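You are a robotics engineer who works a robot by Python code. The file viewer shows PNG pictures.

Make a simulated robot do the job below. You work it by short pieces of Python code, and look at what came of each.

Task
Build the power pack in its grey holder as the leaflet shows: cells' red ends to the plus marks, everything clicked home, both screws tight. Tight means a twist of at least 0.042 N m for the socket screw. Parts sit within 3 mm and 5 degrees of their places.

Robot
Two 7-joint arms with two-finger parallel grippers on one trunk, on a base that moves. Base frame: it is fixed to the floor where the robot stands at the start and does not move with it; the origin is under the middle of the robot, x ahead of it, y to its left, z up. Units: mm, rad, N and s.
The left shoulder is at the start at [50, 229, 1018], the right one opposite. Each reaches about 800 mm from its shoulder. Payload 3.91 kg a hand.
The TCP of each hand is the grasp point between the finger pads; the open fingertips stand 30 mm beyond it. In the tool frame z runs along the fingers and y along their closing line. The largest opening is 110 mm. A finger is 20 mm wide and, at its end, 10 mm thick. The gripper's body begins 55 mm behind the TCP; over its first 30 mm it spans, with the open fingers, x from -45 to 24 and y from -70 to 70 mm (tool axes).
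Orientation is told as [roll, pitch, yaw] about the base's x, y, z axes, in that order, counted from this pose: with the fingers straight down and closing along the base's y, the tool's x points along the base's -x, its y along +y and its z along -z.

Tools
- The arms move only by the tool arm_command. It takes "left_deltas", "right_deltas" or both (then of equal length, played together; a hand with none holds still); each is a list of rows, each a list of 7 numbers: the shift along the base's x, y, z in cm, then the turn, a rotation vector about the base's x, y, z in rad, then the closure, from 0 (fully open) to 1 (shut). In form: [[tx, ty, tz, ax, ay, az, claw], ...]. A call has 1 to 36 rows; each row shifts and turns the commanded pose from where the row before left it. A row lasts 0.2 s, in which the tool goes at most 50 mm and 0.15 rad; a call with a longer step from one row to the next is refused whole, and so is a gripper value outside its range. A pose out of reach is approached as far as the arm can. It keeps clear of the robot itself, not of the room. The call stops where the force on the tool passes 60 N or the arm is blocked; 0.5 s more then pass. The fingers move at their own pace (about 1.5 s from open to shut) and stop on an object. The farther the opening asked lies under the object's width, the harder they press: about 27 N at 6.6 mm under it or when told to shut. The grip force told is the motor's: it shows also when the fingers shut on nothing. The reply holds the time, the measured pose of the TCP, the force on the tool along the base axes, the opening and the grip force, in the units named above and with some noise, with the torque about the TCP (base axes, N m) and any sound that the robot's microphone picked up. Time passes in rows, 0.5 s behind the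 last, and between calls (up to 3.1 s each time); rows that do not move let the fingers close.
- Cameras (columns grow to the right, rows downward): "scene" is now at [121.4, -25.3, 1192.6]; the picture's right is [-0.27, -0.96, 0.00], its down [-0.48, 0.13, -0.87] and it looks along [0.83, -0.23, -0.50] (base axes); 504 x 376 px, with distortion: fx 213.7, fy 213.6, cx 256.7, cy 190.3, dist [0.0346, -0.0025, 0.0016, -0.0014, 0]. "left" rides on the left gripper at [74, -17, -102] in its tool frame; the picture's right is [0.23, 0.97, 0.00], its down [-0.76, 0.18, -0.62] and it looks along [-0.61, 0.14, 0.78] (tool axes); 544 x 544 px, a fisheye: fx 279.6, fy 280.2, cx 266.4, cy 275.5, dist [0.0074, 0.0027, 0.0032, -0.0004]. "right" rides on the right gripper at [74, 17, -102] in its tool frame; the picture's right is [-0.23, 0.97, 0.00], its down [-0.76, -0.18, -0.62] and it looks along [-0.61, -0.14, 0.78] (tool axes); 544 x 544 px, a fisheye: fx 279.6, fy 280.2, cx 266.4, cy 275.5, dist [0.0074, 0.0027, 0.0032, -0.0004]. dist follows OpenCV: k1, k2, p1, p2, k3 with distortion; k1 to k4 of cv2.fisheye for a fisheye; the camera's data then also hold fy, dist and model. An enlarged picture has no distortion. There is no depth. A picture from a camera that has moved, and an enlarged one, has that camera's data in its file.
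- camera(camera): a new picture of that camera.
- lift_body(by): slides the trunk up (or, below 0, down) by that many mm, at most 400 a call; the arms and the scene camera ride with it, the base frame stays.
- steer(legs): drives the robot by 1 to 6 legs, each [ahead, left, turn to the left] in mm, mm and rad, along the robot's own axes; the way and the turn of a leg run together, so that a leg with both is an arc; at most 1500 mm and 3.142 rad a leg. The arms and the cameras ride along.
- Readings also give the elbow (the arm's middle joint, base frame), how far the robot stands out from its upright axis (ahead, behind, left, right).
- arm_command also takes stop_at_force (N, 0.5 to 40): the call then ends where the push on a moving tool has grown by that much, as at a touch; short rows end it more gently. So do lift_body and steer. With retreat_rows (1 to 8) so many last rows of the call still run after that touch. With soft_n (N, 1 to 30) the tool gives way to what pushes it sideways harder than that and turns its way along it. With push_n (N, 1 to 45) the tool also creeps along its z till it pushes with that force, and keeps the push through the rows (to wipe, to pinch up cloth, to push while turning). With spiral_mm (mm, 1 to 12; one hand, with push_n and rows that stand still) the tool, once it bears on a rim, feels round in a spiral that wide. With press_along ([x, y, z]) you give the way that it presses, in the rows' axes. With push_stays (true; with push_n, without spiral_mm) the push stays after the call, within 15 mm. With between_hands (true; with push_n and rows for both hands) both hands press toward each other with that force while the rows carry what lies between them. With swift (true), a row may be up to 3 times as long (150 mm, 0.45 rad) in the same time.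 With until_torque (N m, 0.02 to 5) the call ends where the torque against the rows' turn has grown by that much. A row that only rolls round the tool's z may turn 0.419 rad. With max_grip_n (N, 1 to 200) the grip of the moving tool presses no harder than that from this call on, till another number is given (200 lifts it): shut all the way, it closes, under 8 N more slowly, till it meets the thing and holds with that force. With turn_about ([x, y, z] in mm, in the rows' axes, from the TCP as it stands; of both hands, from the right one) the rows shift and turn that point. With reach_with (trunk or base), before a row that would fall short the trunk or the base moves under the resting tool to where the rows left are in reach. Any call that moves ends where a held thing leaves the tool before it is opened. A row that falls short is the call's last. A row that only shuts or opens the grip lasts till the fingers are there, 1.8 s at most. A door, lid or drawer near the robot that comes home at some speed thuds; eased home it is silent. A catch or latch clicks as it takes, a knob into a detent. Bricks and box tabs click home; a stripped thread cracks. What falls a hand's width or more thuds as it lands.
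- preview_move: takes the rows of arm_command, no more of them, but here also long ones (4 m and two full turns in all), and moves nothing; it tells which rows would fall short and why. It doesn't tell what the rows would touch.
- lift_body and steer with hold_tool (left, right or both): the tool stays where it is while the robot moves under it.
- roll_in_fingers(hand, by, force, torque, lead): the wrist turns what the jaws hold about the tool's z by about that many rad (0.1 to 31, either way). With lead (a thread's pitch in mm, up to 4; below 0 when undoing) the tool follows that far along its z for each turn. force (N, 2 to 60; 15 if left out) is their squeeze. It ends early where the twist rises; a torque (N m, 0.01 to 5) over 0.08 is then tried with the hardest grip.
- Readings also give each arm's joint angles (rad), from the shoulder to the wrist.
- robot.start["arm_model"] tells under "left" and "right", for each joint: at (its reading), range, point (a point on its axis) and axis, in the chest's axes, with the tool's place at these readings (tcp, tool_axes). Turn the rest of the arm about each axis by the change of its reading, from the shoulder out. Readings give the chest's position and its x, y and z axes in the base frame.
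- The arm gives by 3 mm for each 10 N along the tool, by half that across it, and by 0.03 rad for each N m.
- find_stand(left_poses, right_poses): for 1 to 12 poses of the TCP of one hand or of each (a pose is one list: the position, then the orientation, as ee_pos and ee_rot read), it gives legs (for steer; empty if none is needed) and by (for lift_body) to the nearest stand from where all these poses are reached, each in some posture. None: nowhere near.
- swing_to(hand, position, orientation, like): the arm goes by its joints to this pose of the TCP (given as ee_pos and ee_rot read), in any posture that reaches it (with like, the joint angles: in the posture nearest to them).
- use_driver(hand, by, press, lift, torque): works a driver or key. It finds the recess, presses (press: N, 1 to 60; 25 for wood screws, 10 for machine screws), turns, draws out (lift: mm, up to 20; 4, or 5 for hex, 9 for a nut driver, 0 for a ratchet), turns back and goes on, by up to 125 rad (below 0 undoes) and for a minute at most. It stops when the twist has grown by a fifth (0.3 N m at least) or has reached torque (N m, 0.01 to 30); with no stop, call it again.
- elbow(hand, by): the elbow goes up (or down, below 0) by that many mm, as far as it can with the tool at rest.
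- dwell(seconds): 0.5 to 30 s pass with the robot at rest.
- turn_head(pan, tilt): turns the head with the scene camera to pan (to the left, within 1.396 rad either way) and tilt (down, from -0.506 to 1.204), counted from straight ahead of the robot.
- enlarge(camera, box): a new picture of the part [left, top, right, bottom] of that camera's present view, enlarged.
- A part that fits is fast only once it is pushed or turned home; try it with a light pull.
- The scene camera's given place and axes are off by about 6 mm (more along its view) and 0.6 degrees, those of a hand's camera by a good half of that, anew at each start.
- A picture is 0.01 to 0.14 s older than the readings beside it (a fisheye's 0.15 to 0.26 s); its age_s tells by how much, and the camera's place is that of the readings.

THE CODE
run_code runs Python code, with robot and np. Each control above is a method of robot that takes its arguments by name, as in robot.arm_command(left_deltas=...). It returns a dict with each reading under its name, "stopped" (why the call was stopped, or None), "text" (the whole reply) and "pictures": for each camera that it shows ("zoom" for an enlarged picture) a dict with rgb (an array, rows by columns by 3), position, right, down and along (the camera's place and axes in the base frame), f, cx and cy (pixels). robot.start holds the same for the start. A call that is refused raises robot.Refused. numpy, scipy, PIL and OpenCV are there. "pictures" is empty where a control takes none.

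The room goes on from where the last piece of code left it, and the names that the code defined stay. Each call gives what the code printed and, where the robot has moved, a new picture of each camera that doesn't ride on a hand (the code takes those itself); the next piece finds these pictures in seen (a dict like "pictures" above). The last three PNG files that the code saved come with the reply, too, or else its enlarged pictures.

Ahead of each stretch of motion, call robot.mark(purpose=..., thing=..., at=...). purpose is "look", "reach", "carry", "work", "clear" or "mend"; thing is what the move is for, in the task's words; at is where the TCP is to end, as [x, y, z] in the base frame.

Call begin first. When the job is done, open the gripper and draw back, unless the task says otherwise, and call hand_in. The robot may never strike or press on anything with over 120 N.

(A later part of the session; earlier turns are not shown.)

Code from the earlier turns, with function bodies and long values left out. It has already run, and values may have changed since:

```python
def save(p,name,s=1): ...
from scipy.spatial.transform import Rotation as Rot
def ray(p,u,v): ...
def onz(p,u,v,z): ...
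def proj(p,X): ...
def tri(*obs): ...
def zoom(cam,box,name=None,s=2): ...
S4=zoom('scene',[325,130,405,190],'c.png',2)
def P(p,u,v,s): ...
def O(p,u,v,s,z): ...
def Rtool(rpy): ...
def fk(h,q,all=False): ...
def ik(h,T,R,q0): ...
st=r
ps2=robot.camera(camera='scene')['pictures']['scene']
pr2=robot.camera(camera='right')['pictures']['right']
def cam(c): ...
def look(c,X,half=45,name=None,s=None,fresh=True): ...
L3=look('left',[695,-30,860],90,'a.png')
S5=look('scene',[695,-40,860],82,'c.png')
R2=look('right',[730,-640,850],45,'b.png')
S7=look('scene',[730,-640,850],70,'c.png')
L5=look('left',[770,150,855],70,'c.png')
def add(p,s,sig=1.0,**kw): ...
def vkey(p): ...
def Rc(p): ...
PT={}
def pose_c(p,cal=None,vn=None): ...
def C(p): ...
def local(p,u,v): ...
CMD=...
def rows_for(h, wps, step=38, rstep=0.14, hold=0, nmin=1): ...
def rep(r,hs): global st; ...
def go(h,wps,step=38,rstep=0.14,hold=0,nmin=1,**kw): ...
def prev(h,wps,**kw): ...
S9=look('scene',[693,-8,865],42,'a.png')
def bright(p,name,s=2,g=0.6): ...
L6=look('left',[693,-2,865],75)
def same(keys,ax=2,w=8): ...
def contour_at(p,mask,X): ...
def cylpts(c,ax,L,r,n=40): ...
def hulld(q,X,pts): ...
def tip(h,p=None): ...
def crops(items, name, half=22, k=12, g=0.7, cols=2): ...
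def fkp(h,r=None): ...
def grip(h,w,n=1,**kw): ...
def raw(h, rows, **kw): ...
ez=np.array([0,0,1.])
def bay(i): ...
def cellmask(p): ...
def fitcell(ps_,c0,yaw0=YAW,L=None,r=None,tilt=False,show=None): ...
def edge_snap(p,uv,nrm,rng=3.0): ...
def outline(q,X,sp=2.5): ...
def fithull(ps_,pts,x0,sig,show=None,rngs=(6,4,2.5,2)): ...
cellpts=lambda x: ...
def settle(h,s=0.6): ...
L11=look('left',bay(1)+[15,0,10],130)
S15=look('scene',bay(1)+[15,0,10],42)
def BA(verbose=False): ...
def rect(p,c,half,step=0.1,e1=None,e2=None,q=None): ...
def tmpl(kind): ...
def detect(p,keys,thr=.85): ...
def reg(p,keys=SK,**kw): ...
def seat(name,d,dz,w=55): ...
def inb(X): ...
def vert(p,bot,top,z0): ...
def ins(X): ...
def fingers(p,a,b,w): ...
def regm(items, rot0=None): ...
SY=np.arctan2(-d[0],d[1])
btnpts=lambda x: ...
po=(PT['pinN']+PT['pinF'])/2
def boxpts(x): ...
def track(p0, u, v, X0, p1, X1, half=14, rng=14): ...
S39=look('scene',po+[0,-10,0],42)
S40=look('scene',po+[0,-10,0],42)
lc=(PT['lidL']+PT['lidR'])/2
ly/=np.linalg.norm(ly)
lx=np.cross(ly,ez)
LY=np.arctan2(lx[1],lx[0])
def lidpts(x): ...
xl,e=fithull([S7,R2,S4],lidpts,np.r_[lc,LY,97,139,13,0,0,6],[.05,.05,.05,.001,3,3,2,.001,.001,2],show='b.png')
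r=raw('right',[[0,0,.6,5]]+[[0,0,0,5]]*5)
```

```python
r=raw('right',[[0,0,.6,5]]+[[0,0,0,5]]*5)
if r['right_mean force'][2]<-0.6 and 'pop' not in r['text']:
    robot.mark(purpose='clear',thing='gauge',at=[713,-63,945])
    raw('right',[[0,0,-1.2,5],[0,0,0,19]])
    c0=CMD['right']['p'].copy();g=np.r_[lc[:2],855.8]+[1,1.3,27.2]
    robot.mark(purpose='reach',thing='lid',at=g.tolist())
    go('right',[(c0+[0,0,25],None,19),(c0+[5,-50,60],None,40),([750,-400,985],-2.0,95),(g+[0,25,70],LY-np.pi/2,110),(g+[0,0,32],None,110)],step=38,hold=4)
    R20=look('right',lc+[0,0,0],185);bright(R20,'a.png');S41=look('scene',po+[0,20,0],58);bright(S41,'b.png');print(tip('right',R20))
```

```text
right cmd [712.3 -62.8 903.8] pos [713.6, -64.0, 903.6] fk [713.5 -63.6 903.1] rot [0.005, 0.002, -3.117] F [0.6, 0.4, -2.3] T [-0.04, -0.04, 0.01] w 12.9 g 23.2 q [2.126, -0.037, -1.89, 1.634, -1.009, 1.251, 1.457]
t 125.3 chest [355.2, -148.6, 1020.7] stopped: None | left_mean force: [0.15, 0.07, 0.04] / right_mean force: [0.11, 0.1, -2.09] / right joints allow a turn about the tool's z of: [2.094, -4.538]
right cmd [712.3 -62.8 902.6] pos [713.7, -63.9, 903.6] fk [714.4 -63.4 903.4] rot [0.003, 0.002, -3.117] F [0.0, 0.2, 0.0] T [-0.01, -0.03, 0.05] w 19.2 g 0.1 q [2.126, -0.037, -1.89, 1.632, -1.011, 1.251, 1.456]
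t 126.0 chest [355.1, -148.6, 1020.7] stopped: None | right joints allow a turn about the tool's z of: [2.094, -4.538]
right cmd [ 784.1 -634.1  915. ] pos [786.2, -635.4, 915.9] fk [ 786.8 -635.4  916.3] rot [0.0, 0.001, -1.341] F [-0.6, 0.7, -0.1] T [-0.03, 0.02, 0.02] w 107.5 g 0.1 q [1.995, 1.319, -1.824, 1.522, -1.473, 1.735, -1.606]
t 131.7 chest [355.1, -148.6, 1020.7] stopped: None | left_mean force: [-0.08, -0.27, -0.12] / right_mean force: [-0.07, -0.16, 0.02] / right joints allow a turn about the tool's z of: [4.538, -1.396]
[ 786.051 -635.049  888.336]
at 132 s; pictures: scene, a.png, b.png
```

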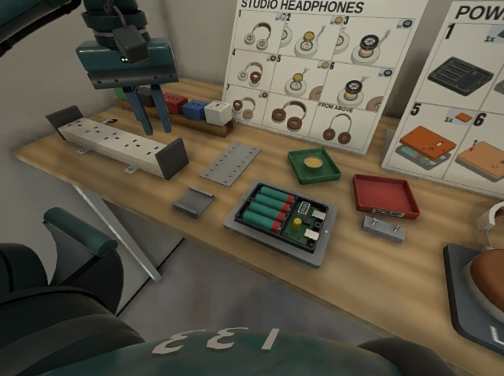

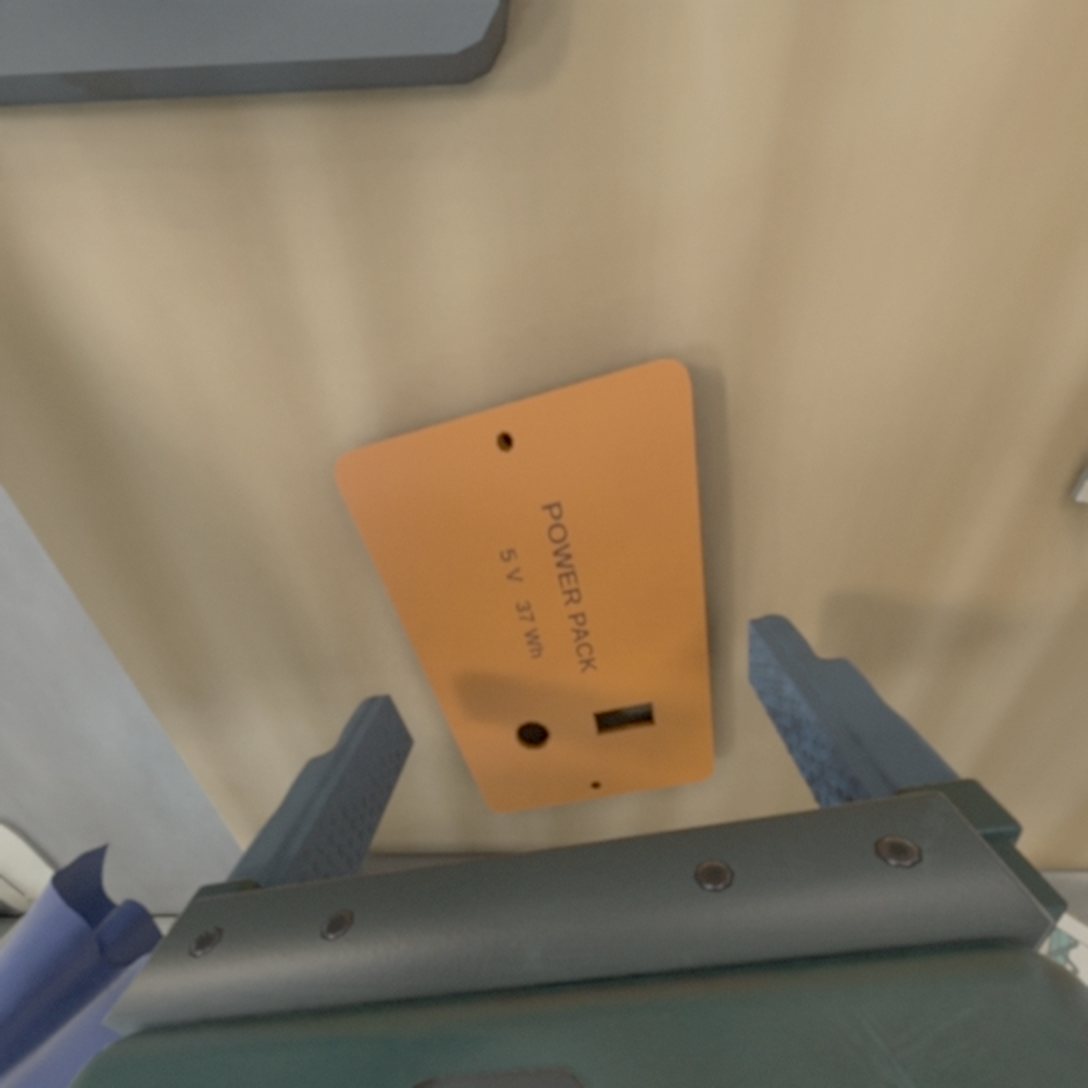

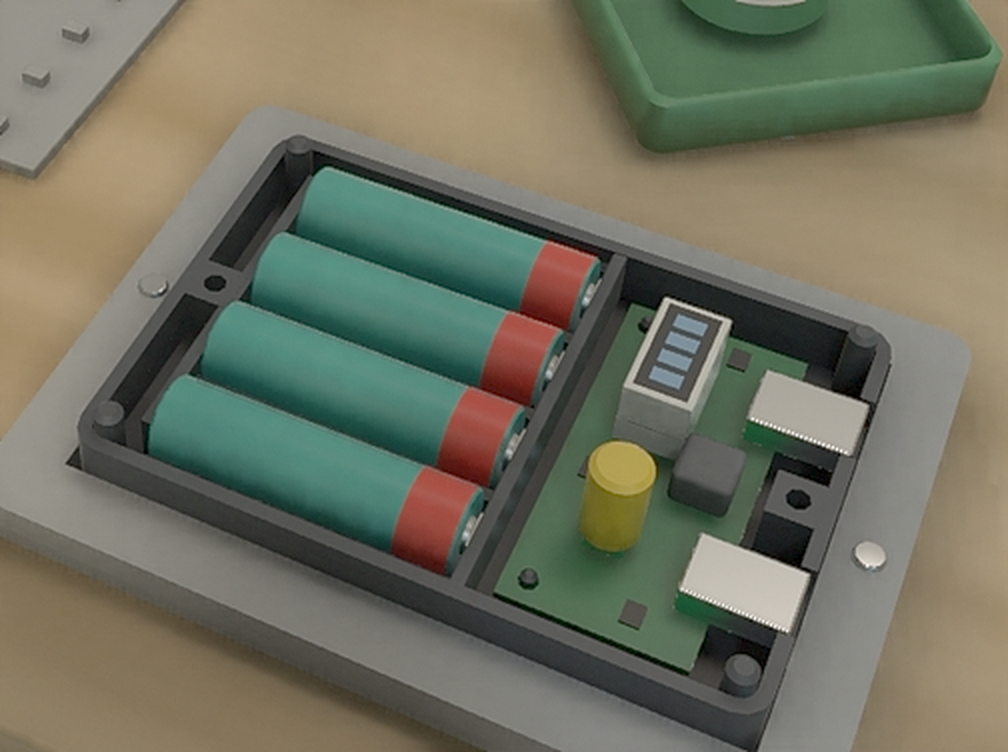

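```python
SL=[3,3,2,.03,.01,.01,.01,.003,.003,.01]
x,e=fithull([R20],lidpts,xl,SL,rngs=(8,5,3,2,2),show='c.png');tp=tip('right',R20);print(x,e,tp)
d=x[:3]-[0,0,10.3]-tp;print(d);assert np.linalg.norm(d[:2])<5 and abs(d[2]+32.5)<3
c0=CMD['right']['p'].copy()
go('right',[(c0+[d[0],d[1],-12],None,110),(c0+d,None,110)],step=12,hold=4)
R21=look('right',lc+[0,0,0],185);bright(R21,'a.png')
x,e=fithull([R21],lidpts,x,SL,rngs=(8,5,3,2,2));tp=tip('right',R21);print(x,e,tp,x[:3]-tp)
```

```text
[ 783.699 -634.148  866.211    0.232   98.     139.379   13.094   -0.       0.       6.933] 0.05 [ 786.051 -635.049  888.336]
[ -2.352   0.901 -32.425]
right cmd [ 781.7 -633.2  882.6] pos [783.0, -634.7, 882.6] fk [ 783.9 -635.2  883.2] rot [0.0, 0.001, -1.341] F [-0.5, -0.1, 0.3] T [0.0, 0.02, 0.01] w 107.5 g 0.0 q [1.932, 1.347, -1.841, 1.56, -1.492, 1.655, -1.597]
t 133.4 chest [355.1, -148.6, 1020.7] stopped: None | left_mean force: [-0.18, -0.07, 0.17] / right_mean force: [-0.16, 0.24, 0.53] / right joints allow a turn about the tool's z of: [4.538, -1.396]
[ 784.364 -634.635  867.378    0.232   98.     139.379   13.094   -0.       0.       6.933] 0.09 [ 783.575 -634.595  856.504] [ 0.788 -0.04  10.874]
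at 133 s; pictures: scene, c.png, a.png
```

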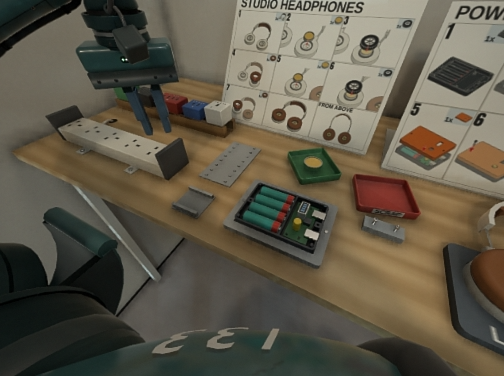

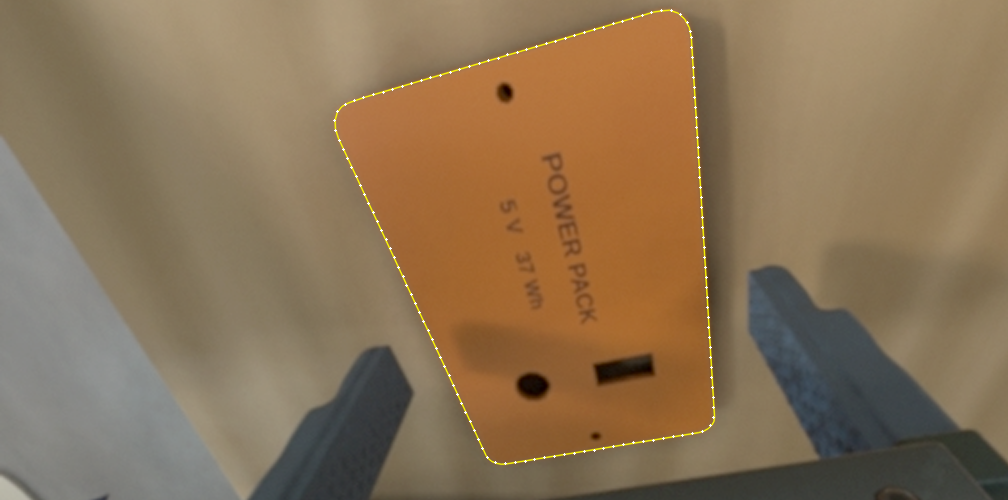

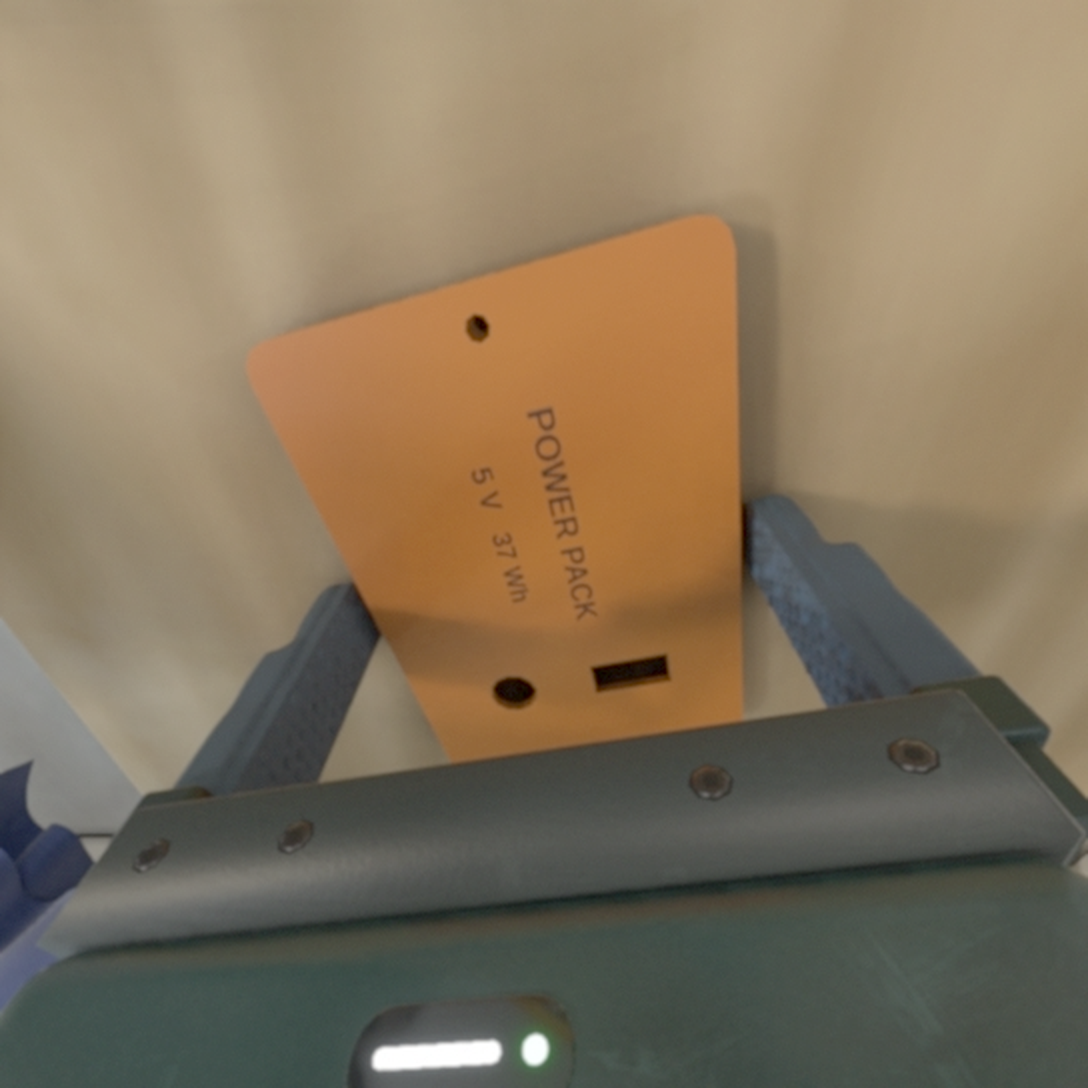

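```python
grip('right',87);assert 94<st['right_grip_width']<100
sc_=(PT['holeL']+PT['holeR'])/2
c0=CMD['right']['p'].copy();t=sc_+[0,0,13.3-10.9]+np.array([0.5,1.2,28.3])
w=[(c0+[0,0,25],None,None),([770,-575,975],None,None),([730,-300,990],None,None),(t+[3,-30,62],SY-np.pi/2,None),(t+[0,0,36],None,None),(t+[0,0,11],None,None)]
prev('right',w,step=34,hold=4)
robot.mark(purpose='carry',thing='lid',at=t.tolist())
go('right',w,step=34,hold=4)
R22=look('right',sc_+[0,20,10],170);bright(R22,'a.png');S42=look('scene',sc_+[0,0,5],58);bright(S42,'b.png');print(tip('right',R22))
L27=look('left',sc_+[0,20,5],60);bright(L27,'c.png')
```

```text
right cmd [ 781.7 -633.2  882.6] pos [783.0, -634.7, 882.7] fk [ 783.9 -635.2  883.2] rot [0.0, 0.001, -1.341] F [-0.3, -0.4, 0.2] T [0.05, 0.0, -0.03] w 97.2 g 26.8 q [1.932, 1.347, -1.841, 1.56, -1.492, 1.655, -1.597]
t 134.2 chest [355.1, -148.6, 1020.7] stopped: None | left_mean force: [0.08, 0.06, -0.03] / right_mean force: [-0.02, -0.13, -0.07] / right joints allow a turn about the tool's z of: [4.538, -1.396]
25 every row is in reach
right cmd [696.2 -31.6 914.5] pos [698.4, -33.5, 912.7] fk [698.7 -33.  913.4] rot [0.0, 0.004, -1.544] F [-0.7, 0.4, -0.2] T [0.03, 0.04, 0.0] w 97.2 g 27.0 q [2.04, -0.096, -1.754, 1.569, -1.094, 1.361, -0.03]
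t 139.3 chest [355.2, -148.6, 1020.2] stopped: None | left_mean force: [0.27, -0.16, 0.21] / right_mean force: [0.24, 0.04, -0.91] / right joints allow a turn about the tool's z of: [3.491, -2.967]
[697.071 -32.488 885.143]
at 139 s; pictures: scene, a.png, b.png, c.png
```

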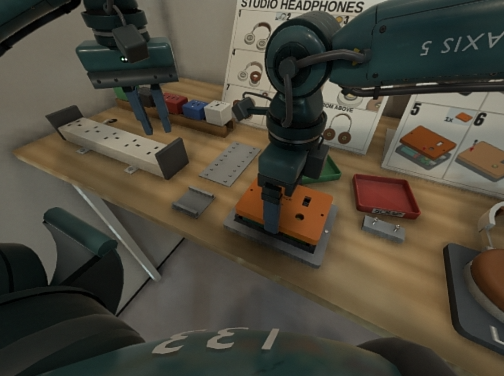

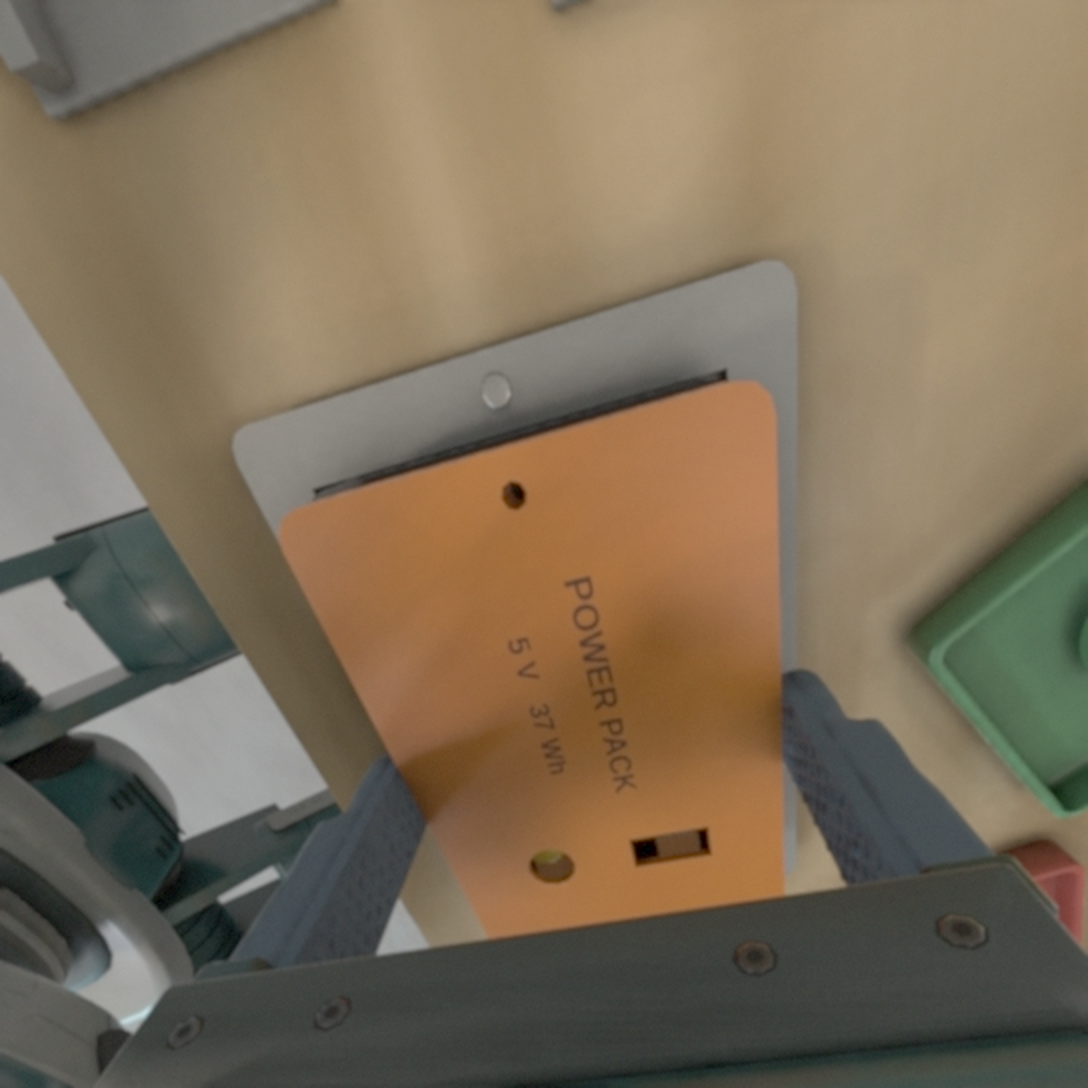

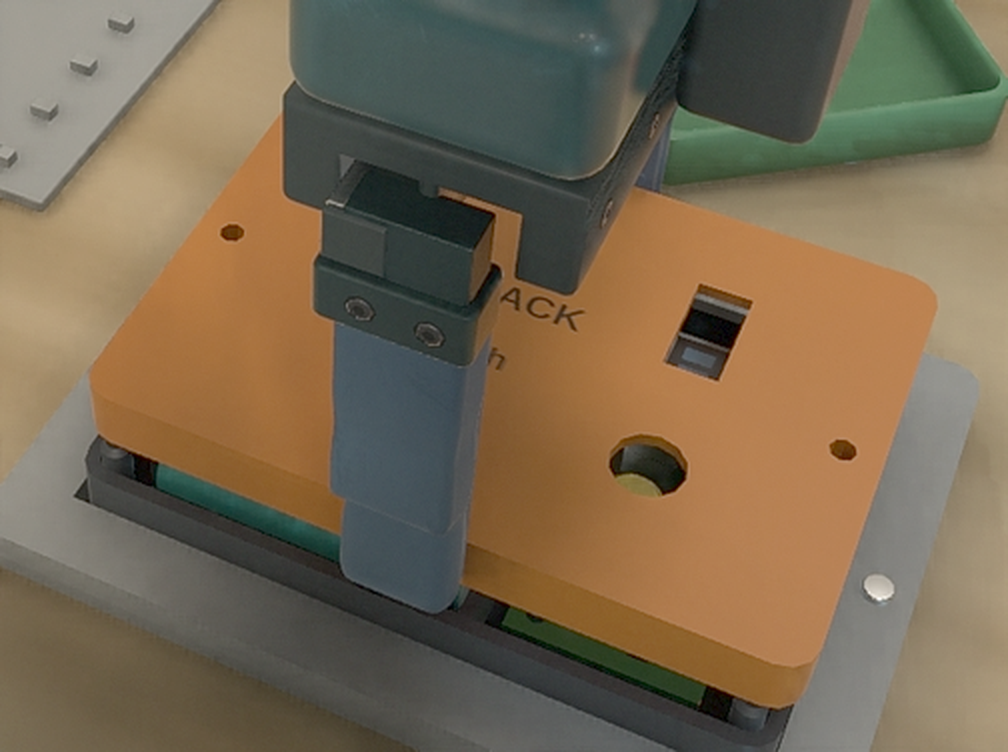

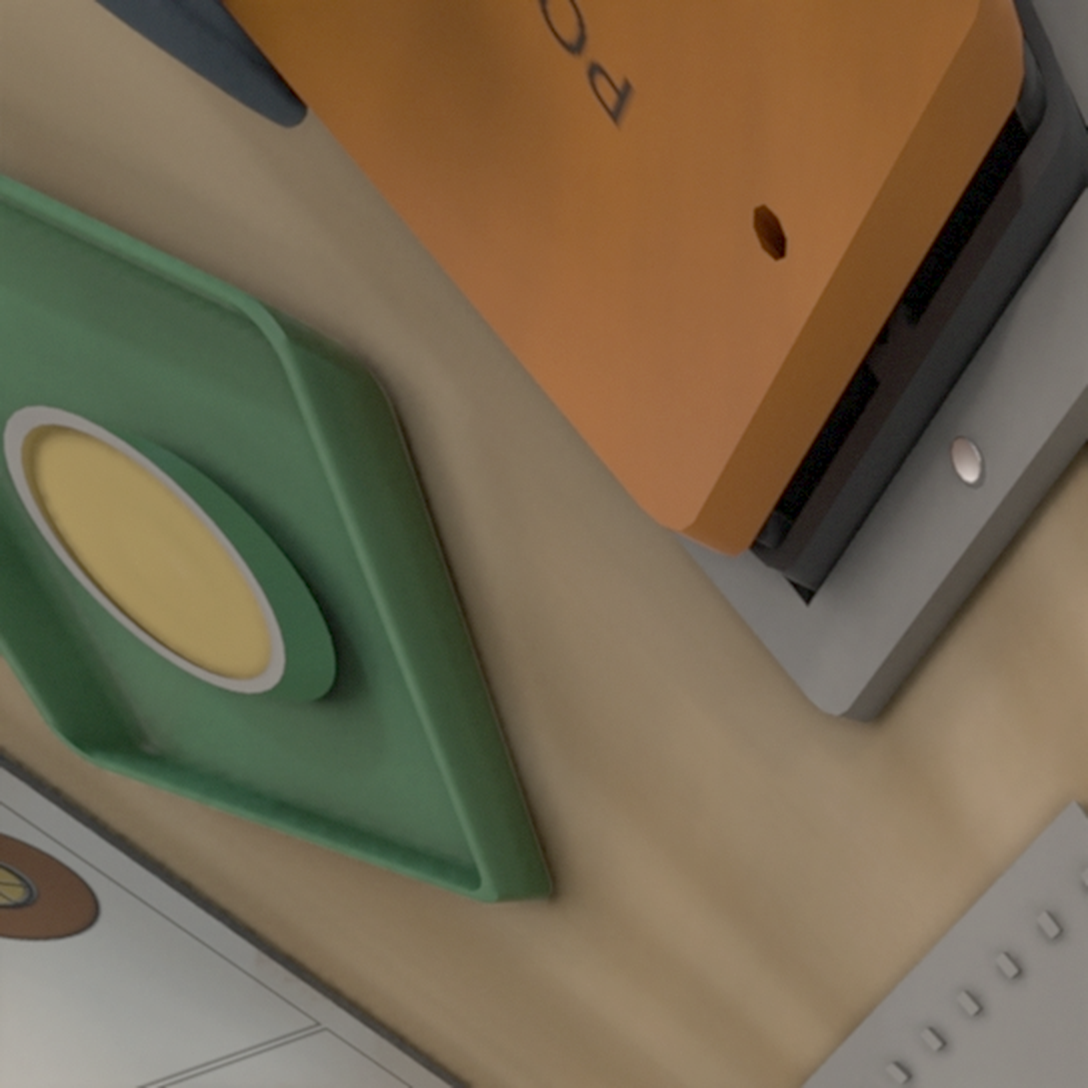

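```python
for k,obs in dict(pkNL=[(L11,883,451),(S15,84,504),(L6,954,593),(S9,61,542)],pkFL=[(L6,990,1056),(L3,614,790),(L5,84,476)],pkNR=[(L11,20,242),(L3,260,160),(S5,740,653)]).items():
    X,e=tri(*[P(C(p),u,v,2) for p,u,v in obs]);PT[k]=X;print(k,X,e,ins(X))
PT['rk']=O(C(S41),35,170,2,PT['rackNR'][2])
reg(S41,[],rivL=(153,285),rivR=(870,555),pkNL=(66,463))
dt=detect(S41,['holeL','holeR']);HL,HR=[onz(*P(C(S41),*dt[k],2),872.7) for k in('holeL','holeR')];print('shell now',HL,HR,HL-PT['holeL'],HR-PT['holeR'])
PT['rk']=onz(*P(C(S41),35,170,2),PT['rackNR'][2]);PT['gt']=onz(*P(C(S41),990,108,2),853)
for k,u,v in[('rivR',870,555),('pkNL',66,463)]:PT[k+'_']=onz(*P(C(S41),u,v,2),PT[k][2])
def regS(p): reg(p,[],**{k:track(S41,u,v,PT[k],p,PT[k],7) for k,u,v in[('rivR_',870,555),('pkNL_',66,463),('rk',35,170)]})
regS(S42)
R23=look('right',PT['rivL']+[0,-10,0],105);bright(R23,'a.png')
reg(R22,[],rivL=(496.5,391),pkNL=(313,489),pkFL=(726,370));reg(L27,[],rivL=(966,461),pkFL=(808,605))
print('lidL',tri(P(C(R22),514,495,2),P(C(S42),232,232,2),P(C(L27),770,232,2)),'lidB',tri(P(C(R22),552,866,2),P(C(S42),648.5,465.5,2)))
x,e=fithull([R22,S42,L27],lidpts,np.r_[tip('right',R22)+[0,0,10.9],SY,xl[4:7],0,0,xl[9]],[3,3,2,.03,.01,.01,.01,.02,.02,.01],rngs=(4,3,2,2),show='b.png');print(x,e,tip('right',R22))
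for z in (x[2]-.5,x[2],x[2]+.5):print(z,onz(*P(C(S42),232,232,2),z)-HL,onz(*P(C(S42),843.5,449.5,2),z)-HR)
print((HL+HR)/2,np.arctan2(-(HL-HR)[0],(HL-HR)[1]))
```

```text
pkNL [644.5  36.3 863.4] [0.06, 0.29, 0.33, 0.18] [-49.2  92.4 863.4]
pkFL [742.6  38.7 863.6] [0.17, 0.27, 0.4] [ 48.9  92.1 863.6]
pkNR [ 648.2 -104.3  863.8] [0.2, 0.31, 0.12] [-49.3 -48.3 863.8]
reg scene {'rivL': 0.6, 'rivR': 0.1, 'pkNL': 0.6} [-0.24  0.14 -0.36] [ 0.    -0.001 -0.   ]
shell now [693.753  29.703 872.7  ] [697.396 -95.299 872.7  ] [-0.253  0.02  -0.06 ] [ 0.033  0.002 -0.041]
reg scene {'rivR_': 0.0, 'pkNL_': 0.1, 'rk': 0.1} [-0.11  0.12 -0.19] [ 0.001 -0.001 -0.001]
reg right {'rivL': 0.8, 'pkNL': 0.3, 'pkFL': 0.3} [ 1.36 -1.24 -1.08] [-0.001  0.001 -0.001]
reg left {'rivL': 0.4, 'pkFL': 0.4} [ 1.25 -0.52 -1.28] [-0.001 -0.002 -0.004]
lidL (array([696.6,  28.6, 895.6]), [0.06, 0.18, 0.18]) lidB (array([680.5, -66.4, 894.6]), [0.38, 0.38])
[698.066 -33.515 895.594   0.027  97.993 139.38   13.09   -0.004  -0.002   6.934] 0.26 [698.276 -33.777 884.116]
895.0936533201683 [ 3.443 -0.911 22.394] [ 3.072 -1.365 22.394]
895.5936533201683 [ 3.013 -1.166 22.894] [ 2.636 -1.384 22.894]
896.0936533201683 [ 2.583 -1.42  23.394] [ 2.2   -1.404 23.394]
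[695.574 -32.798 872.7  ] 0.029135040149417726
at 139 s; pictures: a.png, b.png
```

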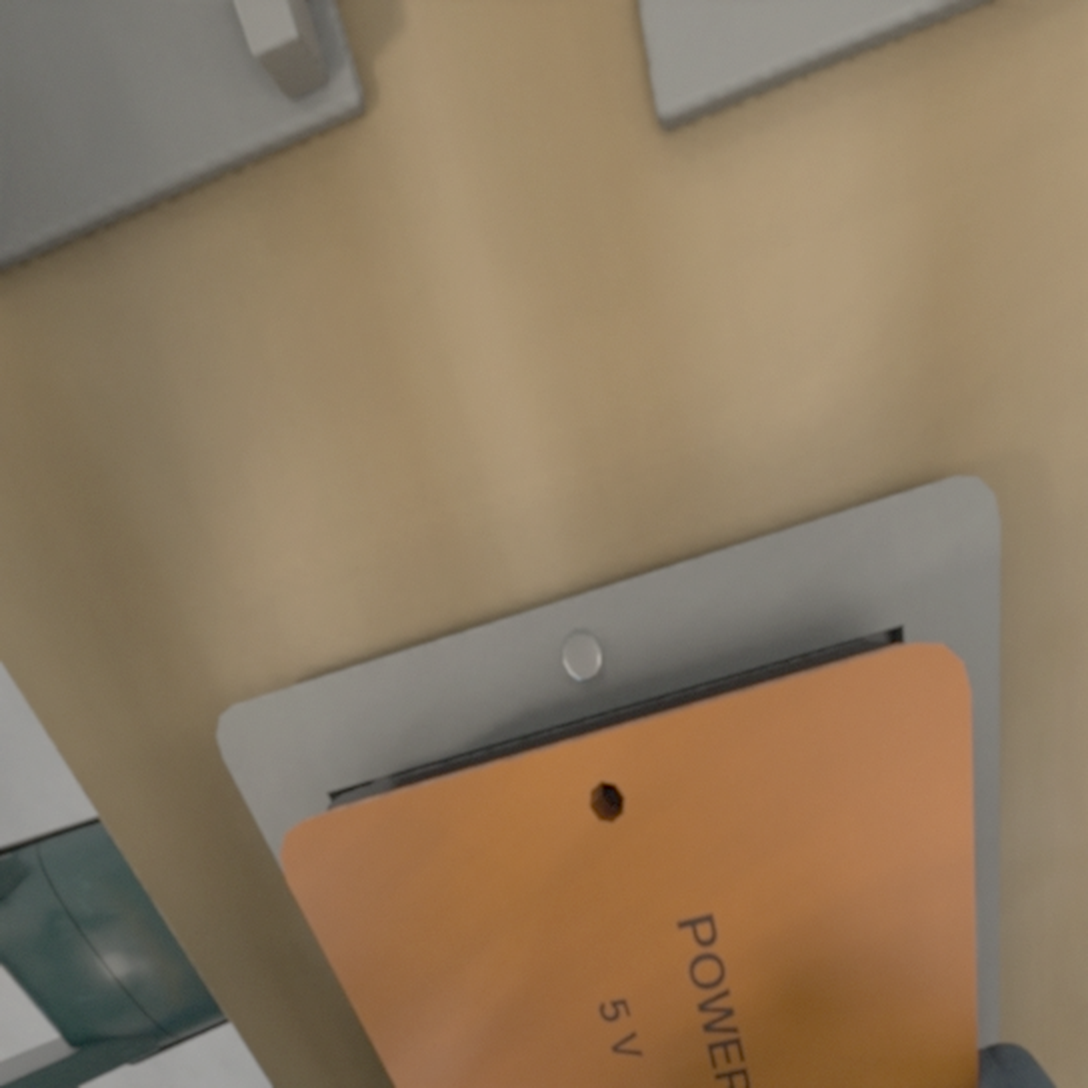

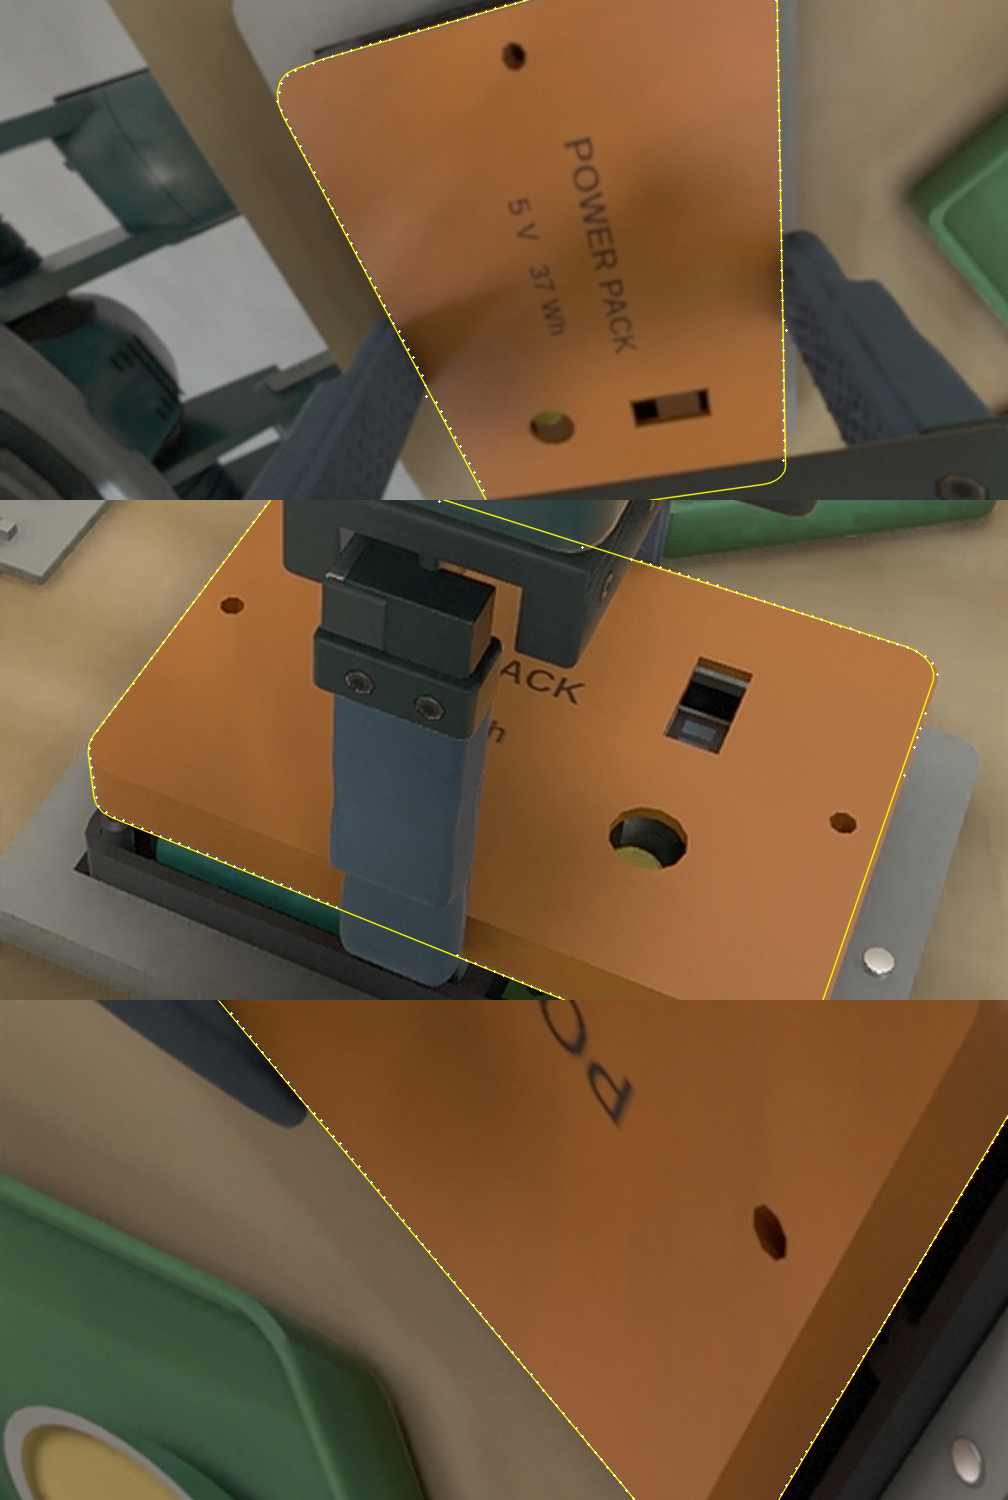

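```python
raw('right',[[-1.6,.7,-.8,87],[-1.2,.5,-1.2,87],[0,0,-1,87]]+[[0,0,0,87]]*3)
S43=look('scene',sc_+[0,0,5],58);bright(S43,'b.png');regS(S43)
R24=look('right',sc_+[0,20,10],170);L28=look('left',sc_+[0,20,5],60)
reg(R24,[],**{k:track(R22,u,v,PT[k],R24,PT[k],5,8) for k,u,v in[('rivL',496.5,391),('pkNL',313,489),('pkFL',726,370)]})
reg(L28,[],**{k:track(L27,u,v,PT[k],L28,PT[k],10) for k,u,v in[('rivL',966,461),('pkFL',808,605)]})
X0=np.array([696.6,28.6,895.6]);dd=np.array([-2.8,1.2,-3])
Y=tri(*[P(C(b),*track(a,u,v,X0,b,X0+dd,10,10),2) for a,b,u,v in[(R22,R24,514,495),(S42,S43,232,232),(L27,L28,770,232)]]);print(Y,Y[0]-HL)
X1=onz(*P(C(S42),843.5,449.5,2),895.6);print(onz(*P(C(S43),*track(S42,843.5,449.5,X1,S43,X1+dd,10),2),Y[0][2])-HR)
```

```text
right cmd [693.4 -30.4 911.5] pos [696.3, -30.8, 909.1] fk [695.8 -31.5 910.2] rot [0.0, 0.004, -1.544] F [0.3, 0.7, 0.7] T [0.01, -0.05, 0.01] w 97.2 g 26.8 q [2.037, -0.103, -1.756, 1.574, -1.098, 1.356, -0.021]
t 140.6 chest [355.2, -148.6, 1020.2] stopped: None | left_mean force: [0.38, 0.18, -0.07] / right_mean force: [0.09, -0.16, -0.86] / right joints allow a turn about the tool's z of: [3.491, -2.967]
reg scene {'rivR_': 0.0, 'pkNL_': 0.1, 'rk': 0.1} [-0.12  0.08 -0.19] [ 0.001 -0.001 -0.001]
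weak 313 489 0.6877745
weak 726 370 0.8122292
reg right {'rivL': 4.2, 'pkNL': 4.9, 'pkFL': 0.6} [ 1.87 -1.31  0.64] [-0.001  0.002  0.004]
reg left {'rivL': 0.3, 'pkFL': 0.4} [ 1.27 -0.66 -1.25] [-0.    -0.002 -0.004]
(array([693.6,  29.7, 893.4]), [0.7, 0.22, 0.59]) [-0.153 -0.003 20.7  ]
[-0.081  0.273 20.7  ]
at 141 s; pictures: scene, b.png
```

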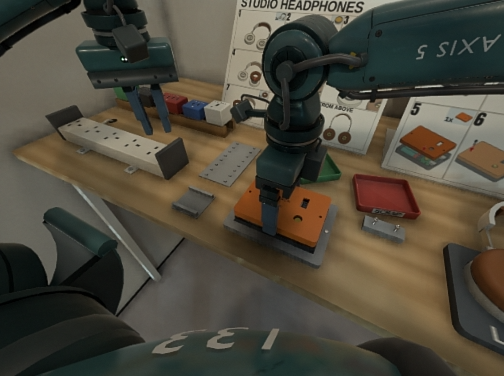

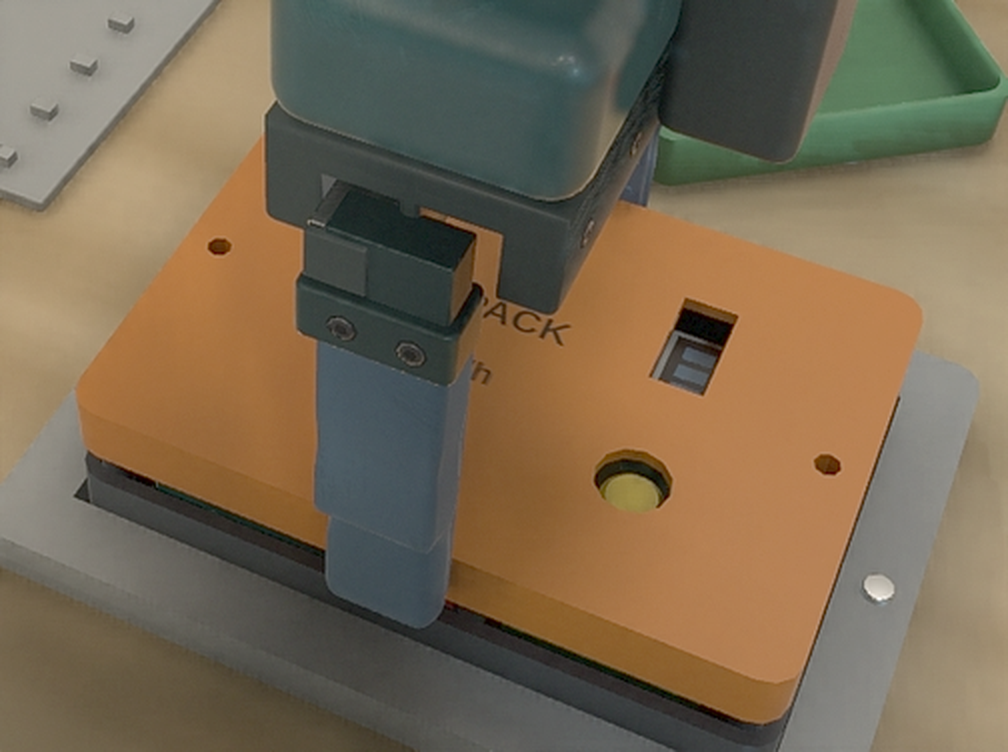

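```python
robot.mark(purpose='work',thing='lid',at=(CMD['right']['p']+[0,0,-7]).tolist())
r=raw('right',[[0,0,-1.1,87]]*11+[[0,0,0,87]]*3,stop_at_force=24)
S44=look('scene',sc_+[0,0,5],58);bright(S44,'b.png');L29=look('left',sc_+[0,20,5],60);bright(L29,'c.png')
```

```text
right cmd [693.4 -30.4 899.4] pos [694.9, -31.5, 901.8] fk [695.4 -31.1 902.5] rot [-0.001, 0.002, -1.544] F [-0.2, 0.5, 8.8] T [-0.18, 0.13, 0.01] w 97.2 g 26.7 q [2.042, -0.108, -1.78, 1.58, -1.089, 1.328, -0.023]
t 143.6 chest [355.3, -148.4, 1019.2] stopped: None | left_mean force: [-0.23, -0.01, -0.26] / right_mean force: [0.04, -0.64, 9.22] / right joints allow a turn about the tool's z of: [3.491, -2.967]
at 144 s; pictures: scene, b.png, c.png
```

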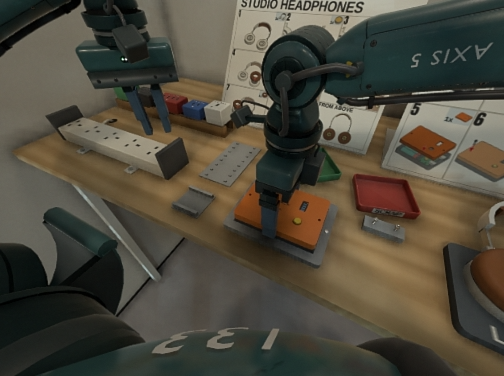

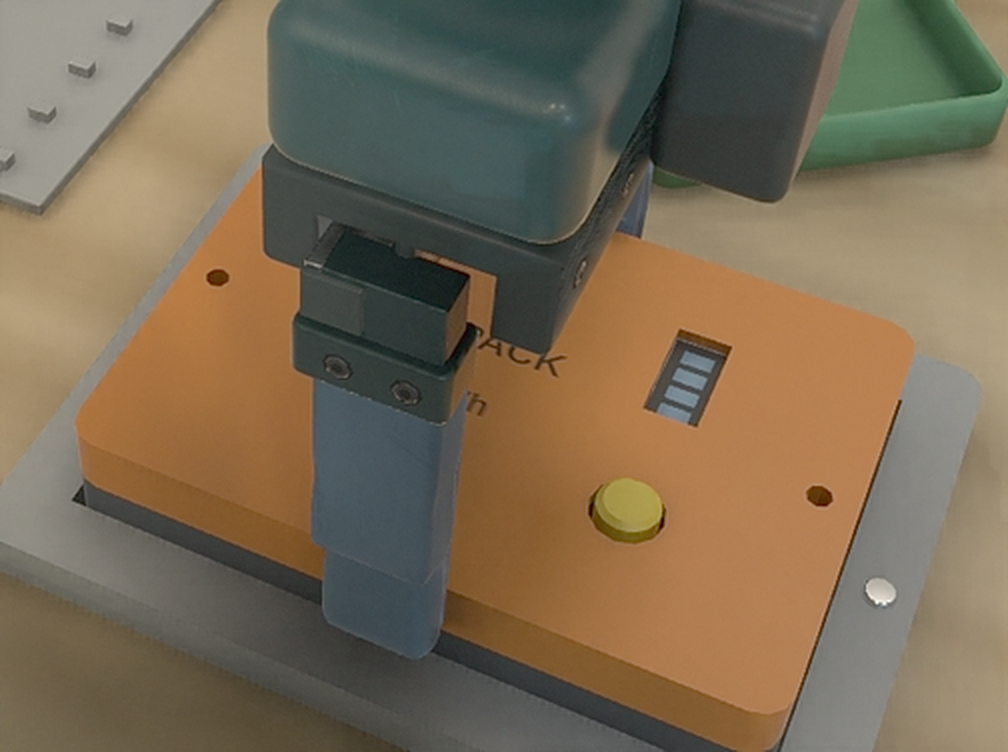

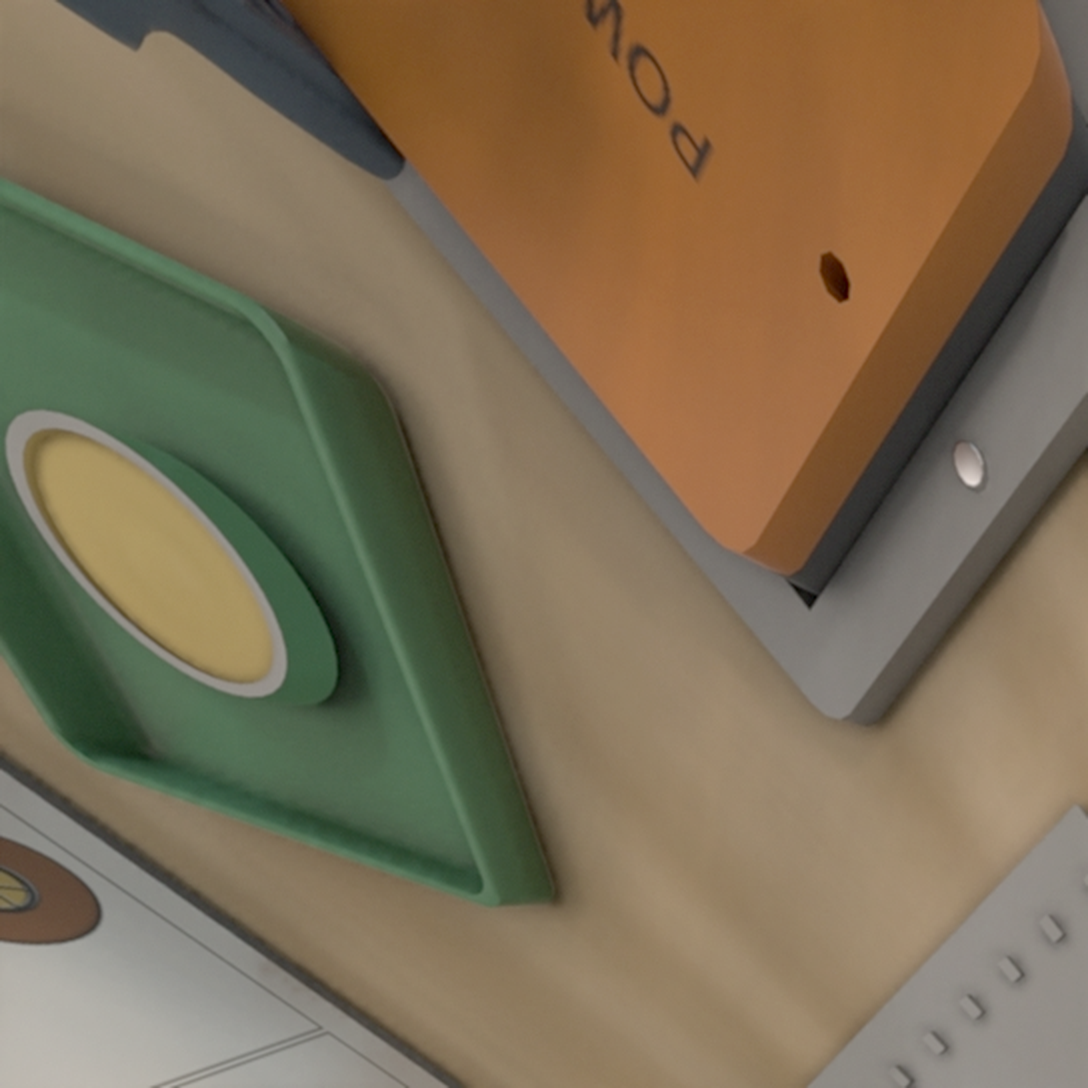

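```python
r=raw('right',[[0,0,-1,87]]*5+[[0,0,0,87]]*3,stop_at_force=24)
S45=look('scene',sc_+[0,0,5],58);bright(S45,'b.png')
```

```text
right cmd [693.4 -30.4 894.4] pos [694.9, -31.5, 901.7] fk [695.1 -31.2 902.2] rot [-0.001, 0.005, -1.544] F [-1.3, -1.8, 20.6] T [-0.04, -0.07, 0.04] w 97.2 g 26.8 q [2.04, -0.108, -1.78, 1.58, -1.091, 1.328, -0.024]
t 145.4 chest [354.8, -148.6, 1019.2] stopped: None | left_mean force: [0.02, 0.17, -0.14] / right_mean force: [-0.15, -1.96, 20.01] / right joints allow a turn about the tool's z of: [3.491, -2.967]
at 145 s; pictures: scene, b.png
```

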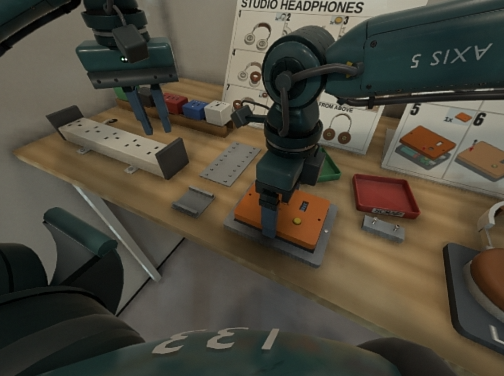

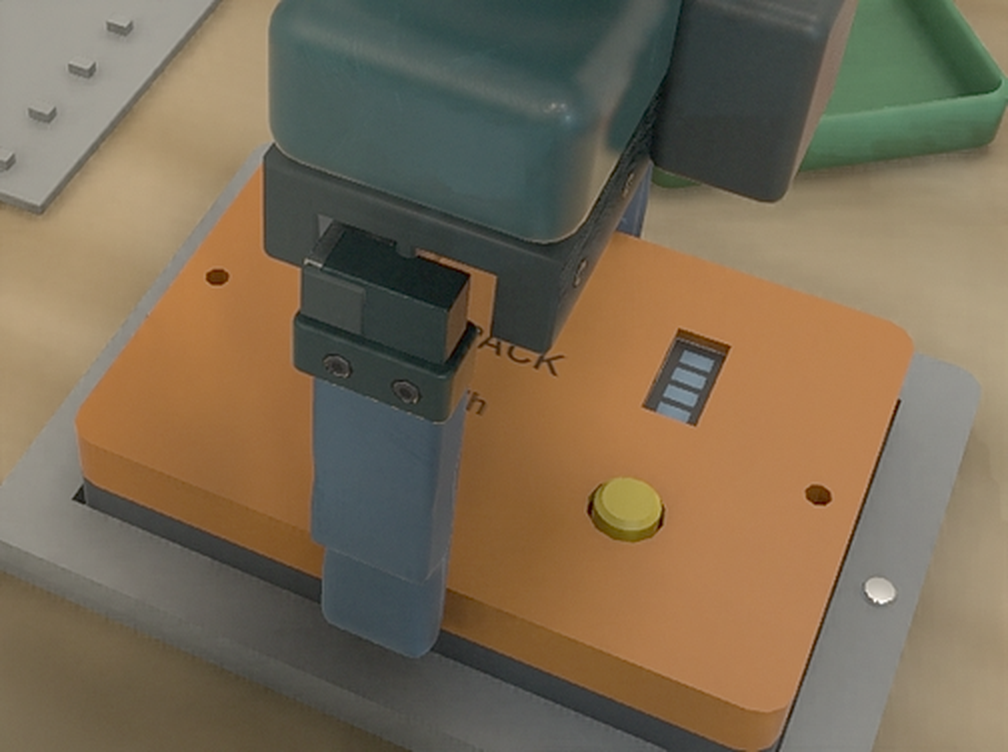

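```python
regS(S45);L30=look('left',sc_+[0,20,5],60)
reg(L30,[],**{k:track(L27,u,v,PT[k],L30,PT[k],10) for k,u,v in[('rivL',966,461),('pkFL',808,605)]})
dd=np.array([-2.8,1.2,-9.6])
Y=tri(*[P(C(b),*track(a,u,v,X0,b,X0+dd,10,10),2) for a,b,u,v in[(S42,S45,232,232),(L27,L30,770,232)]]);print(Y,Y[0]-HL)
print(onz(*P(C(S45),*track(S42,843.5,449.5,X1,S45,X1+dd,10),2),Y[0][2])-HR)
S46=look('scene',[648,-95,872],25);bright(S46,'a.png',g=.5);S47=look('scene',[646,25,872],25);bright(S47,'b.png',g=.5)
L31=look('left',[700,38,872],35);bright(L31,'c.png',g=.5)
```

```text
reg scene {'rivR_': 0.0, 'pkNL_': 0.0, 'rk': 0.0} [ 0.09 -0.   -0.08] [ 0.001 -0.    -0.   ]
reg left {'rivL': 0.4, 'pkFL': 0.5} [ 1.36  0.47 -1.91] [ 0.    -0.002 -0.004]
(array([693.2,  30.1, 885.5]), [0.2, 0.2]) [-0.553  0.397 12.8  ]
[-0.46   0.179 12.8  ]
at 145 s; pictures: a.png, b.png, c.png
```

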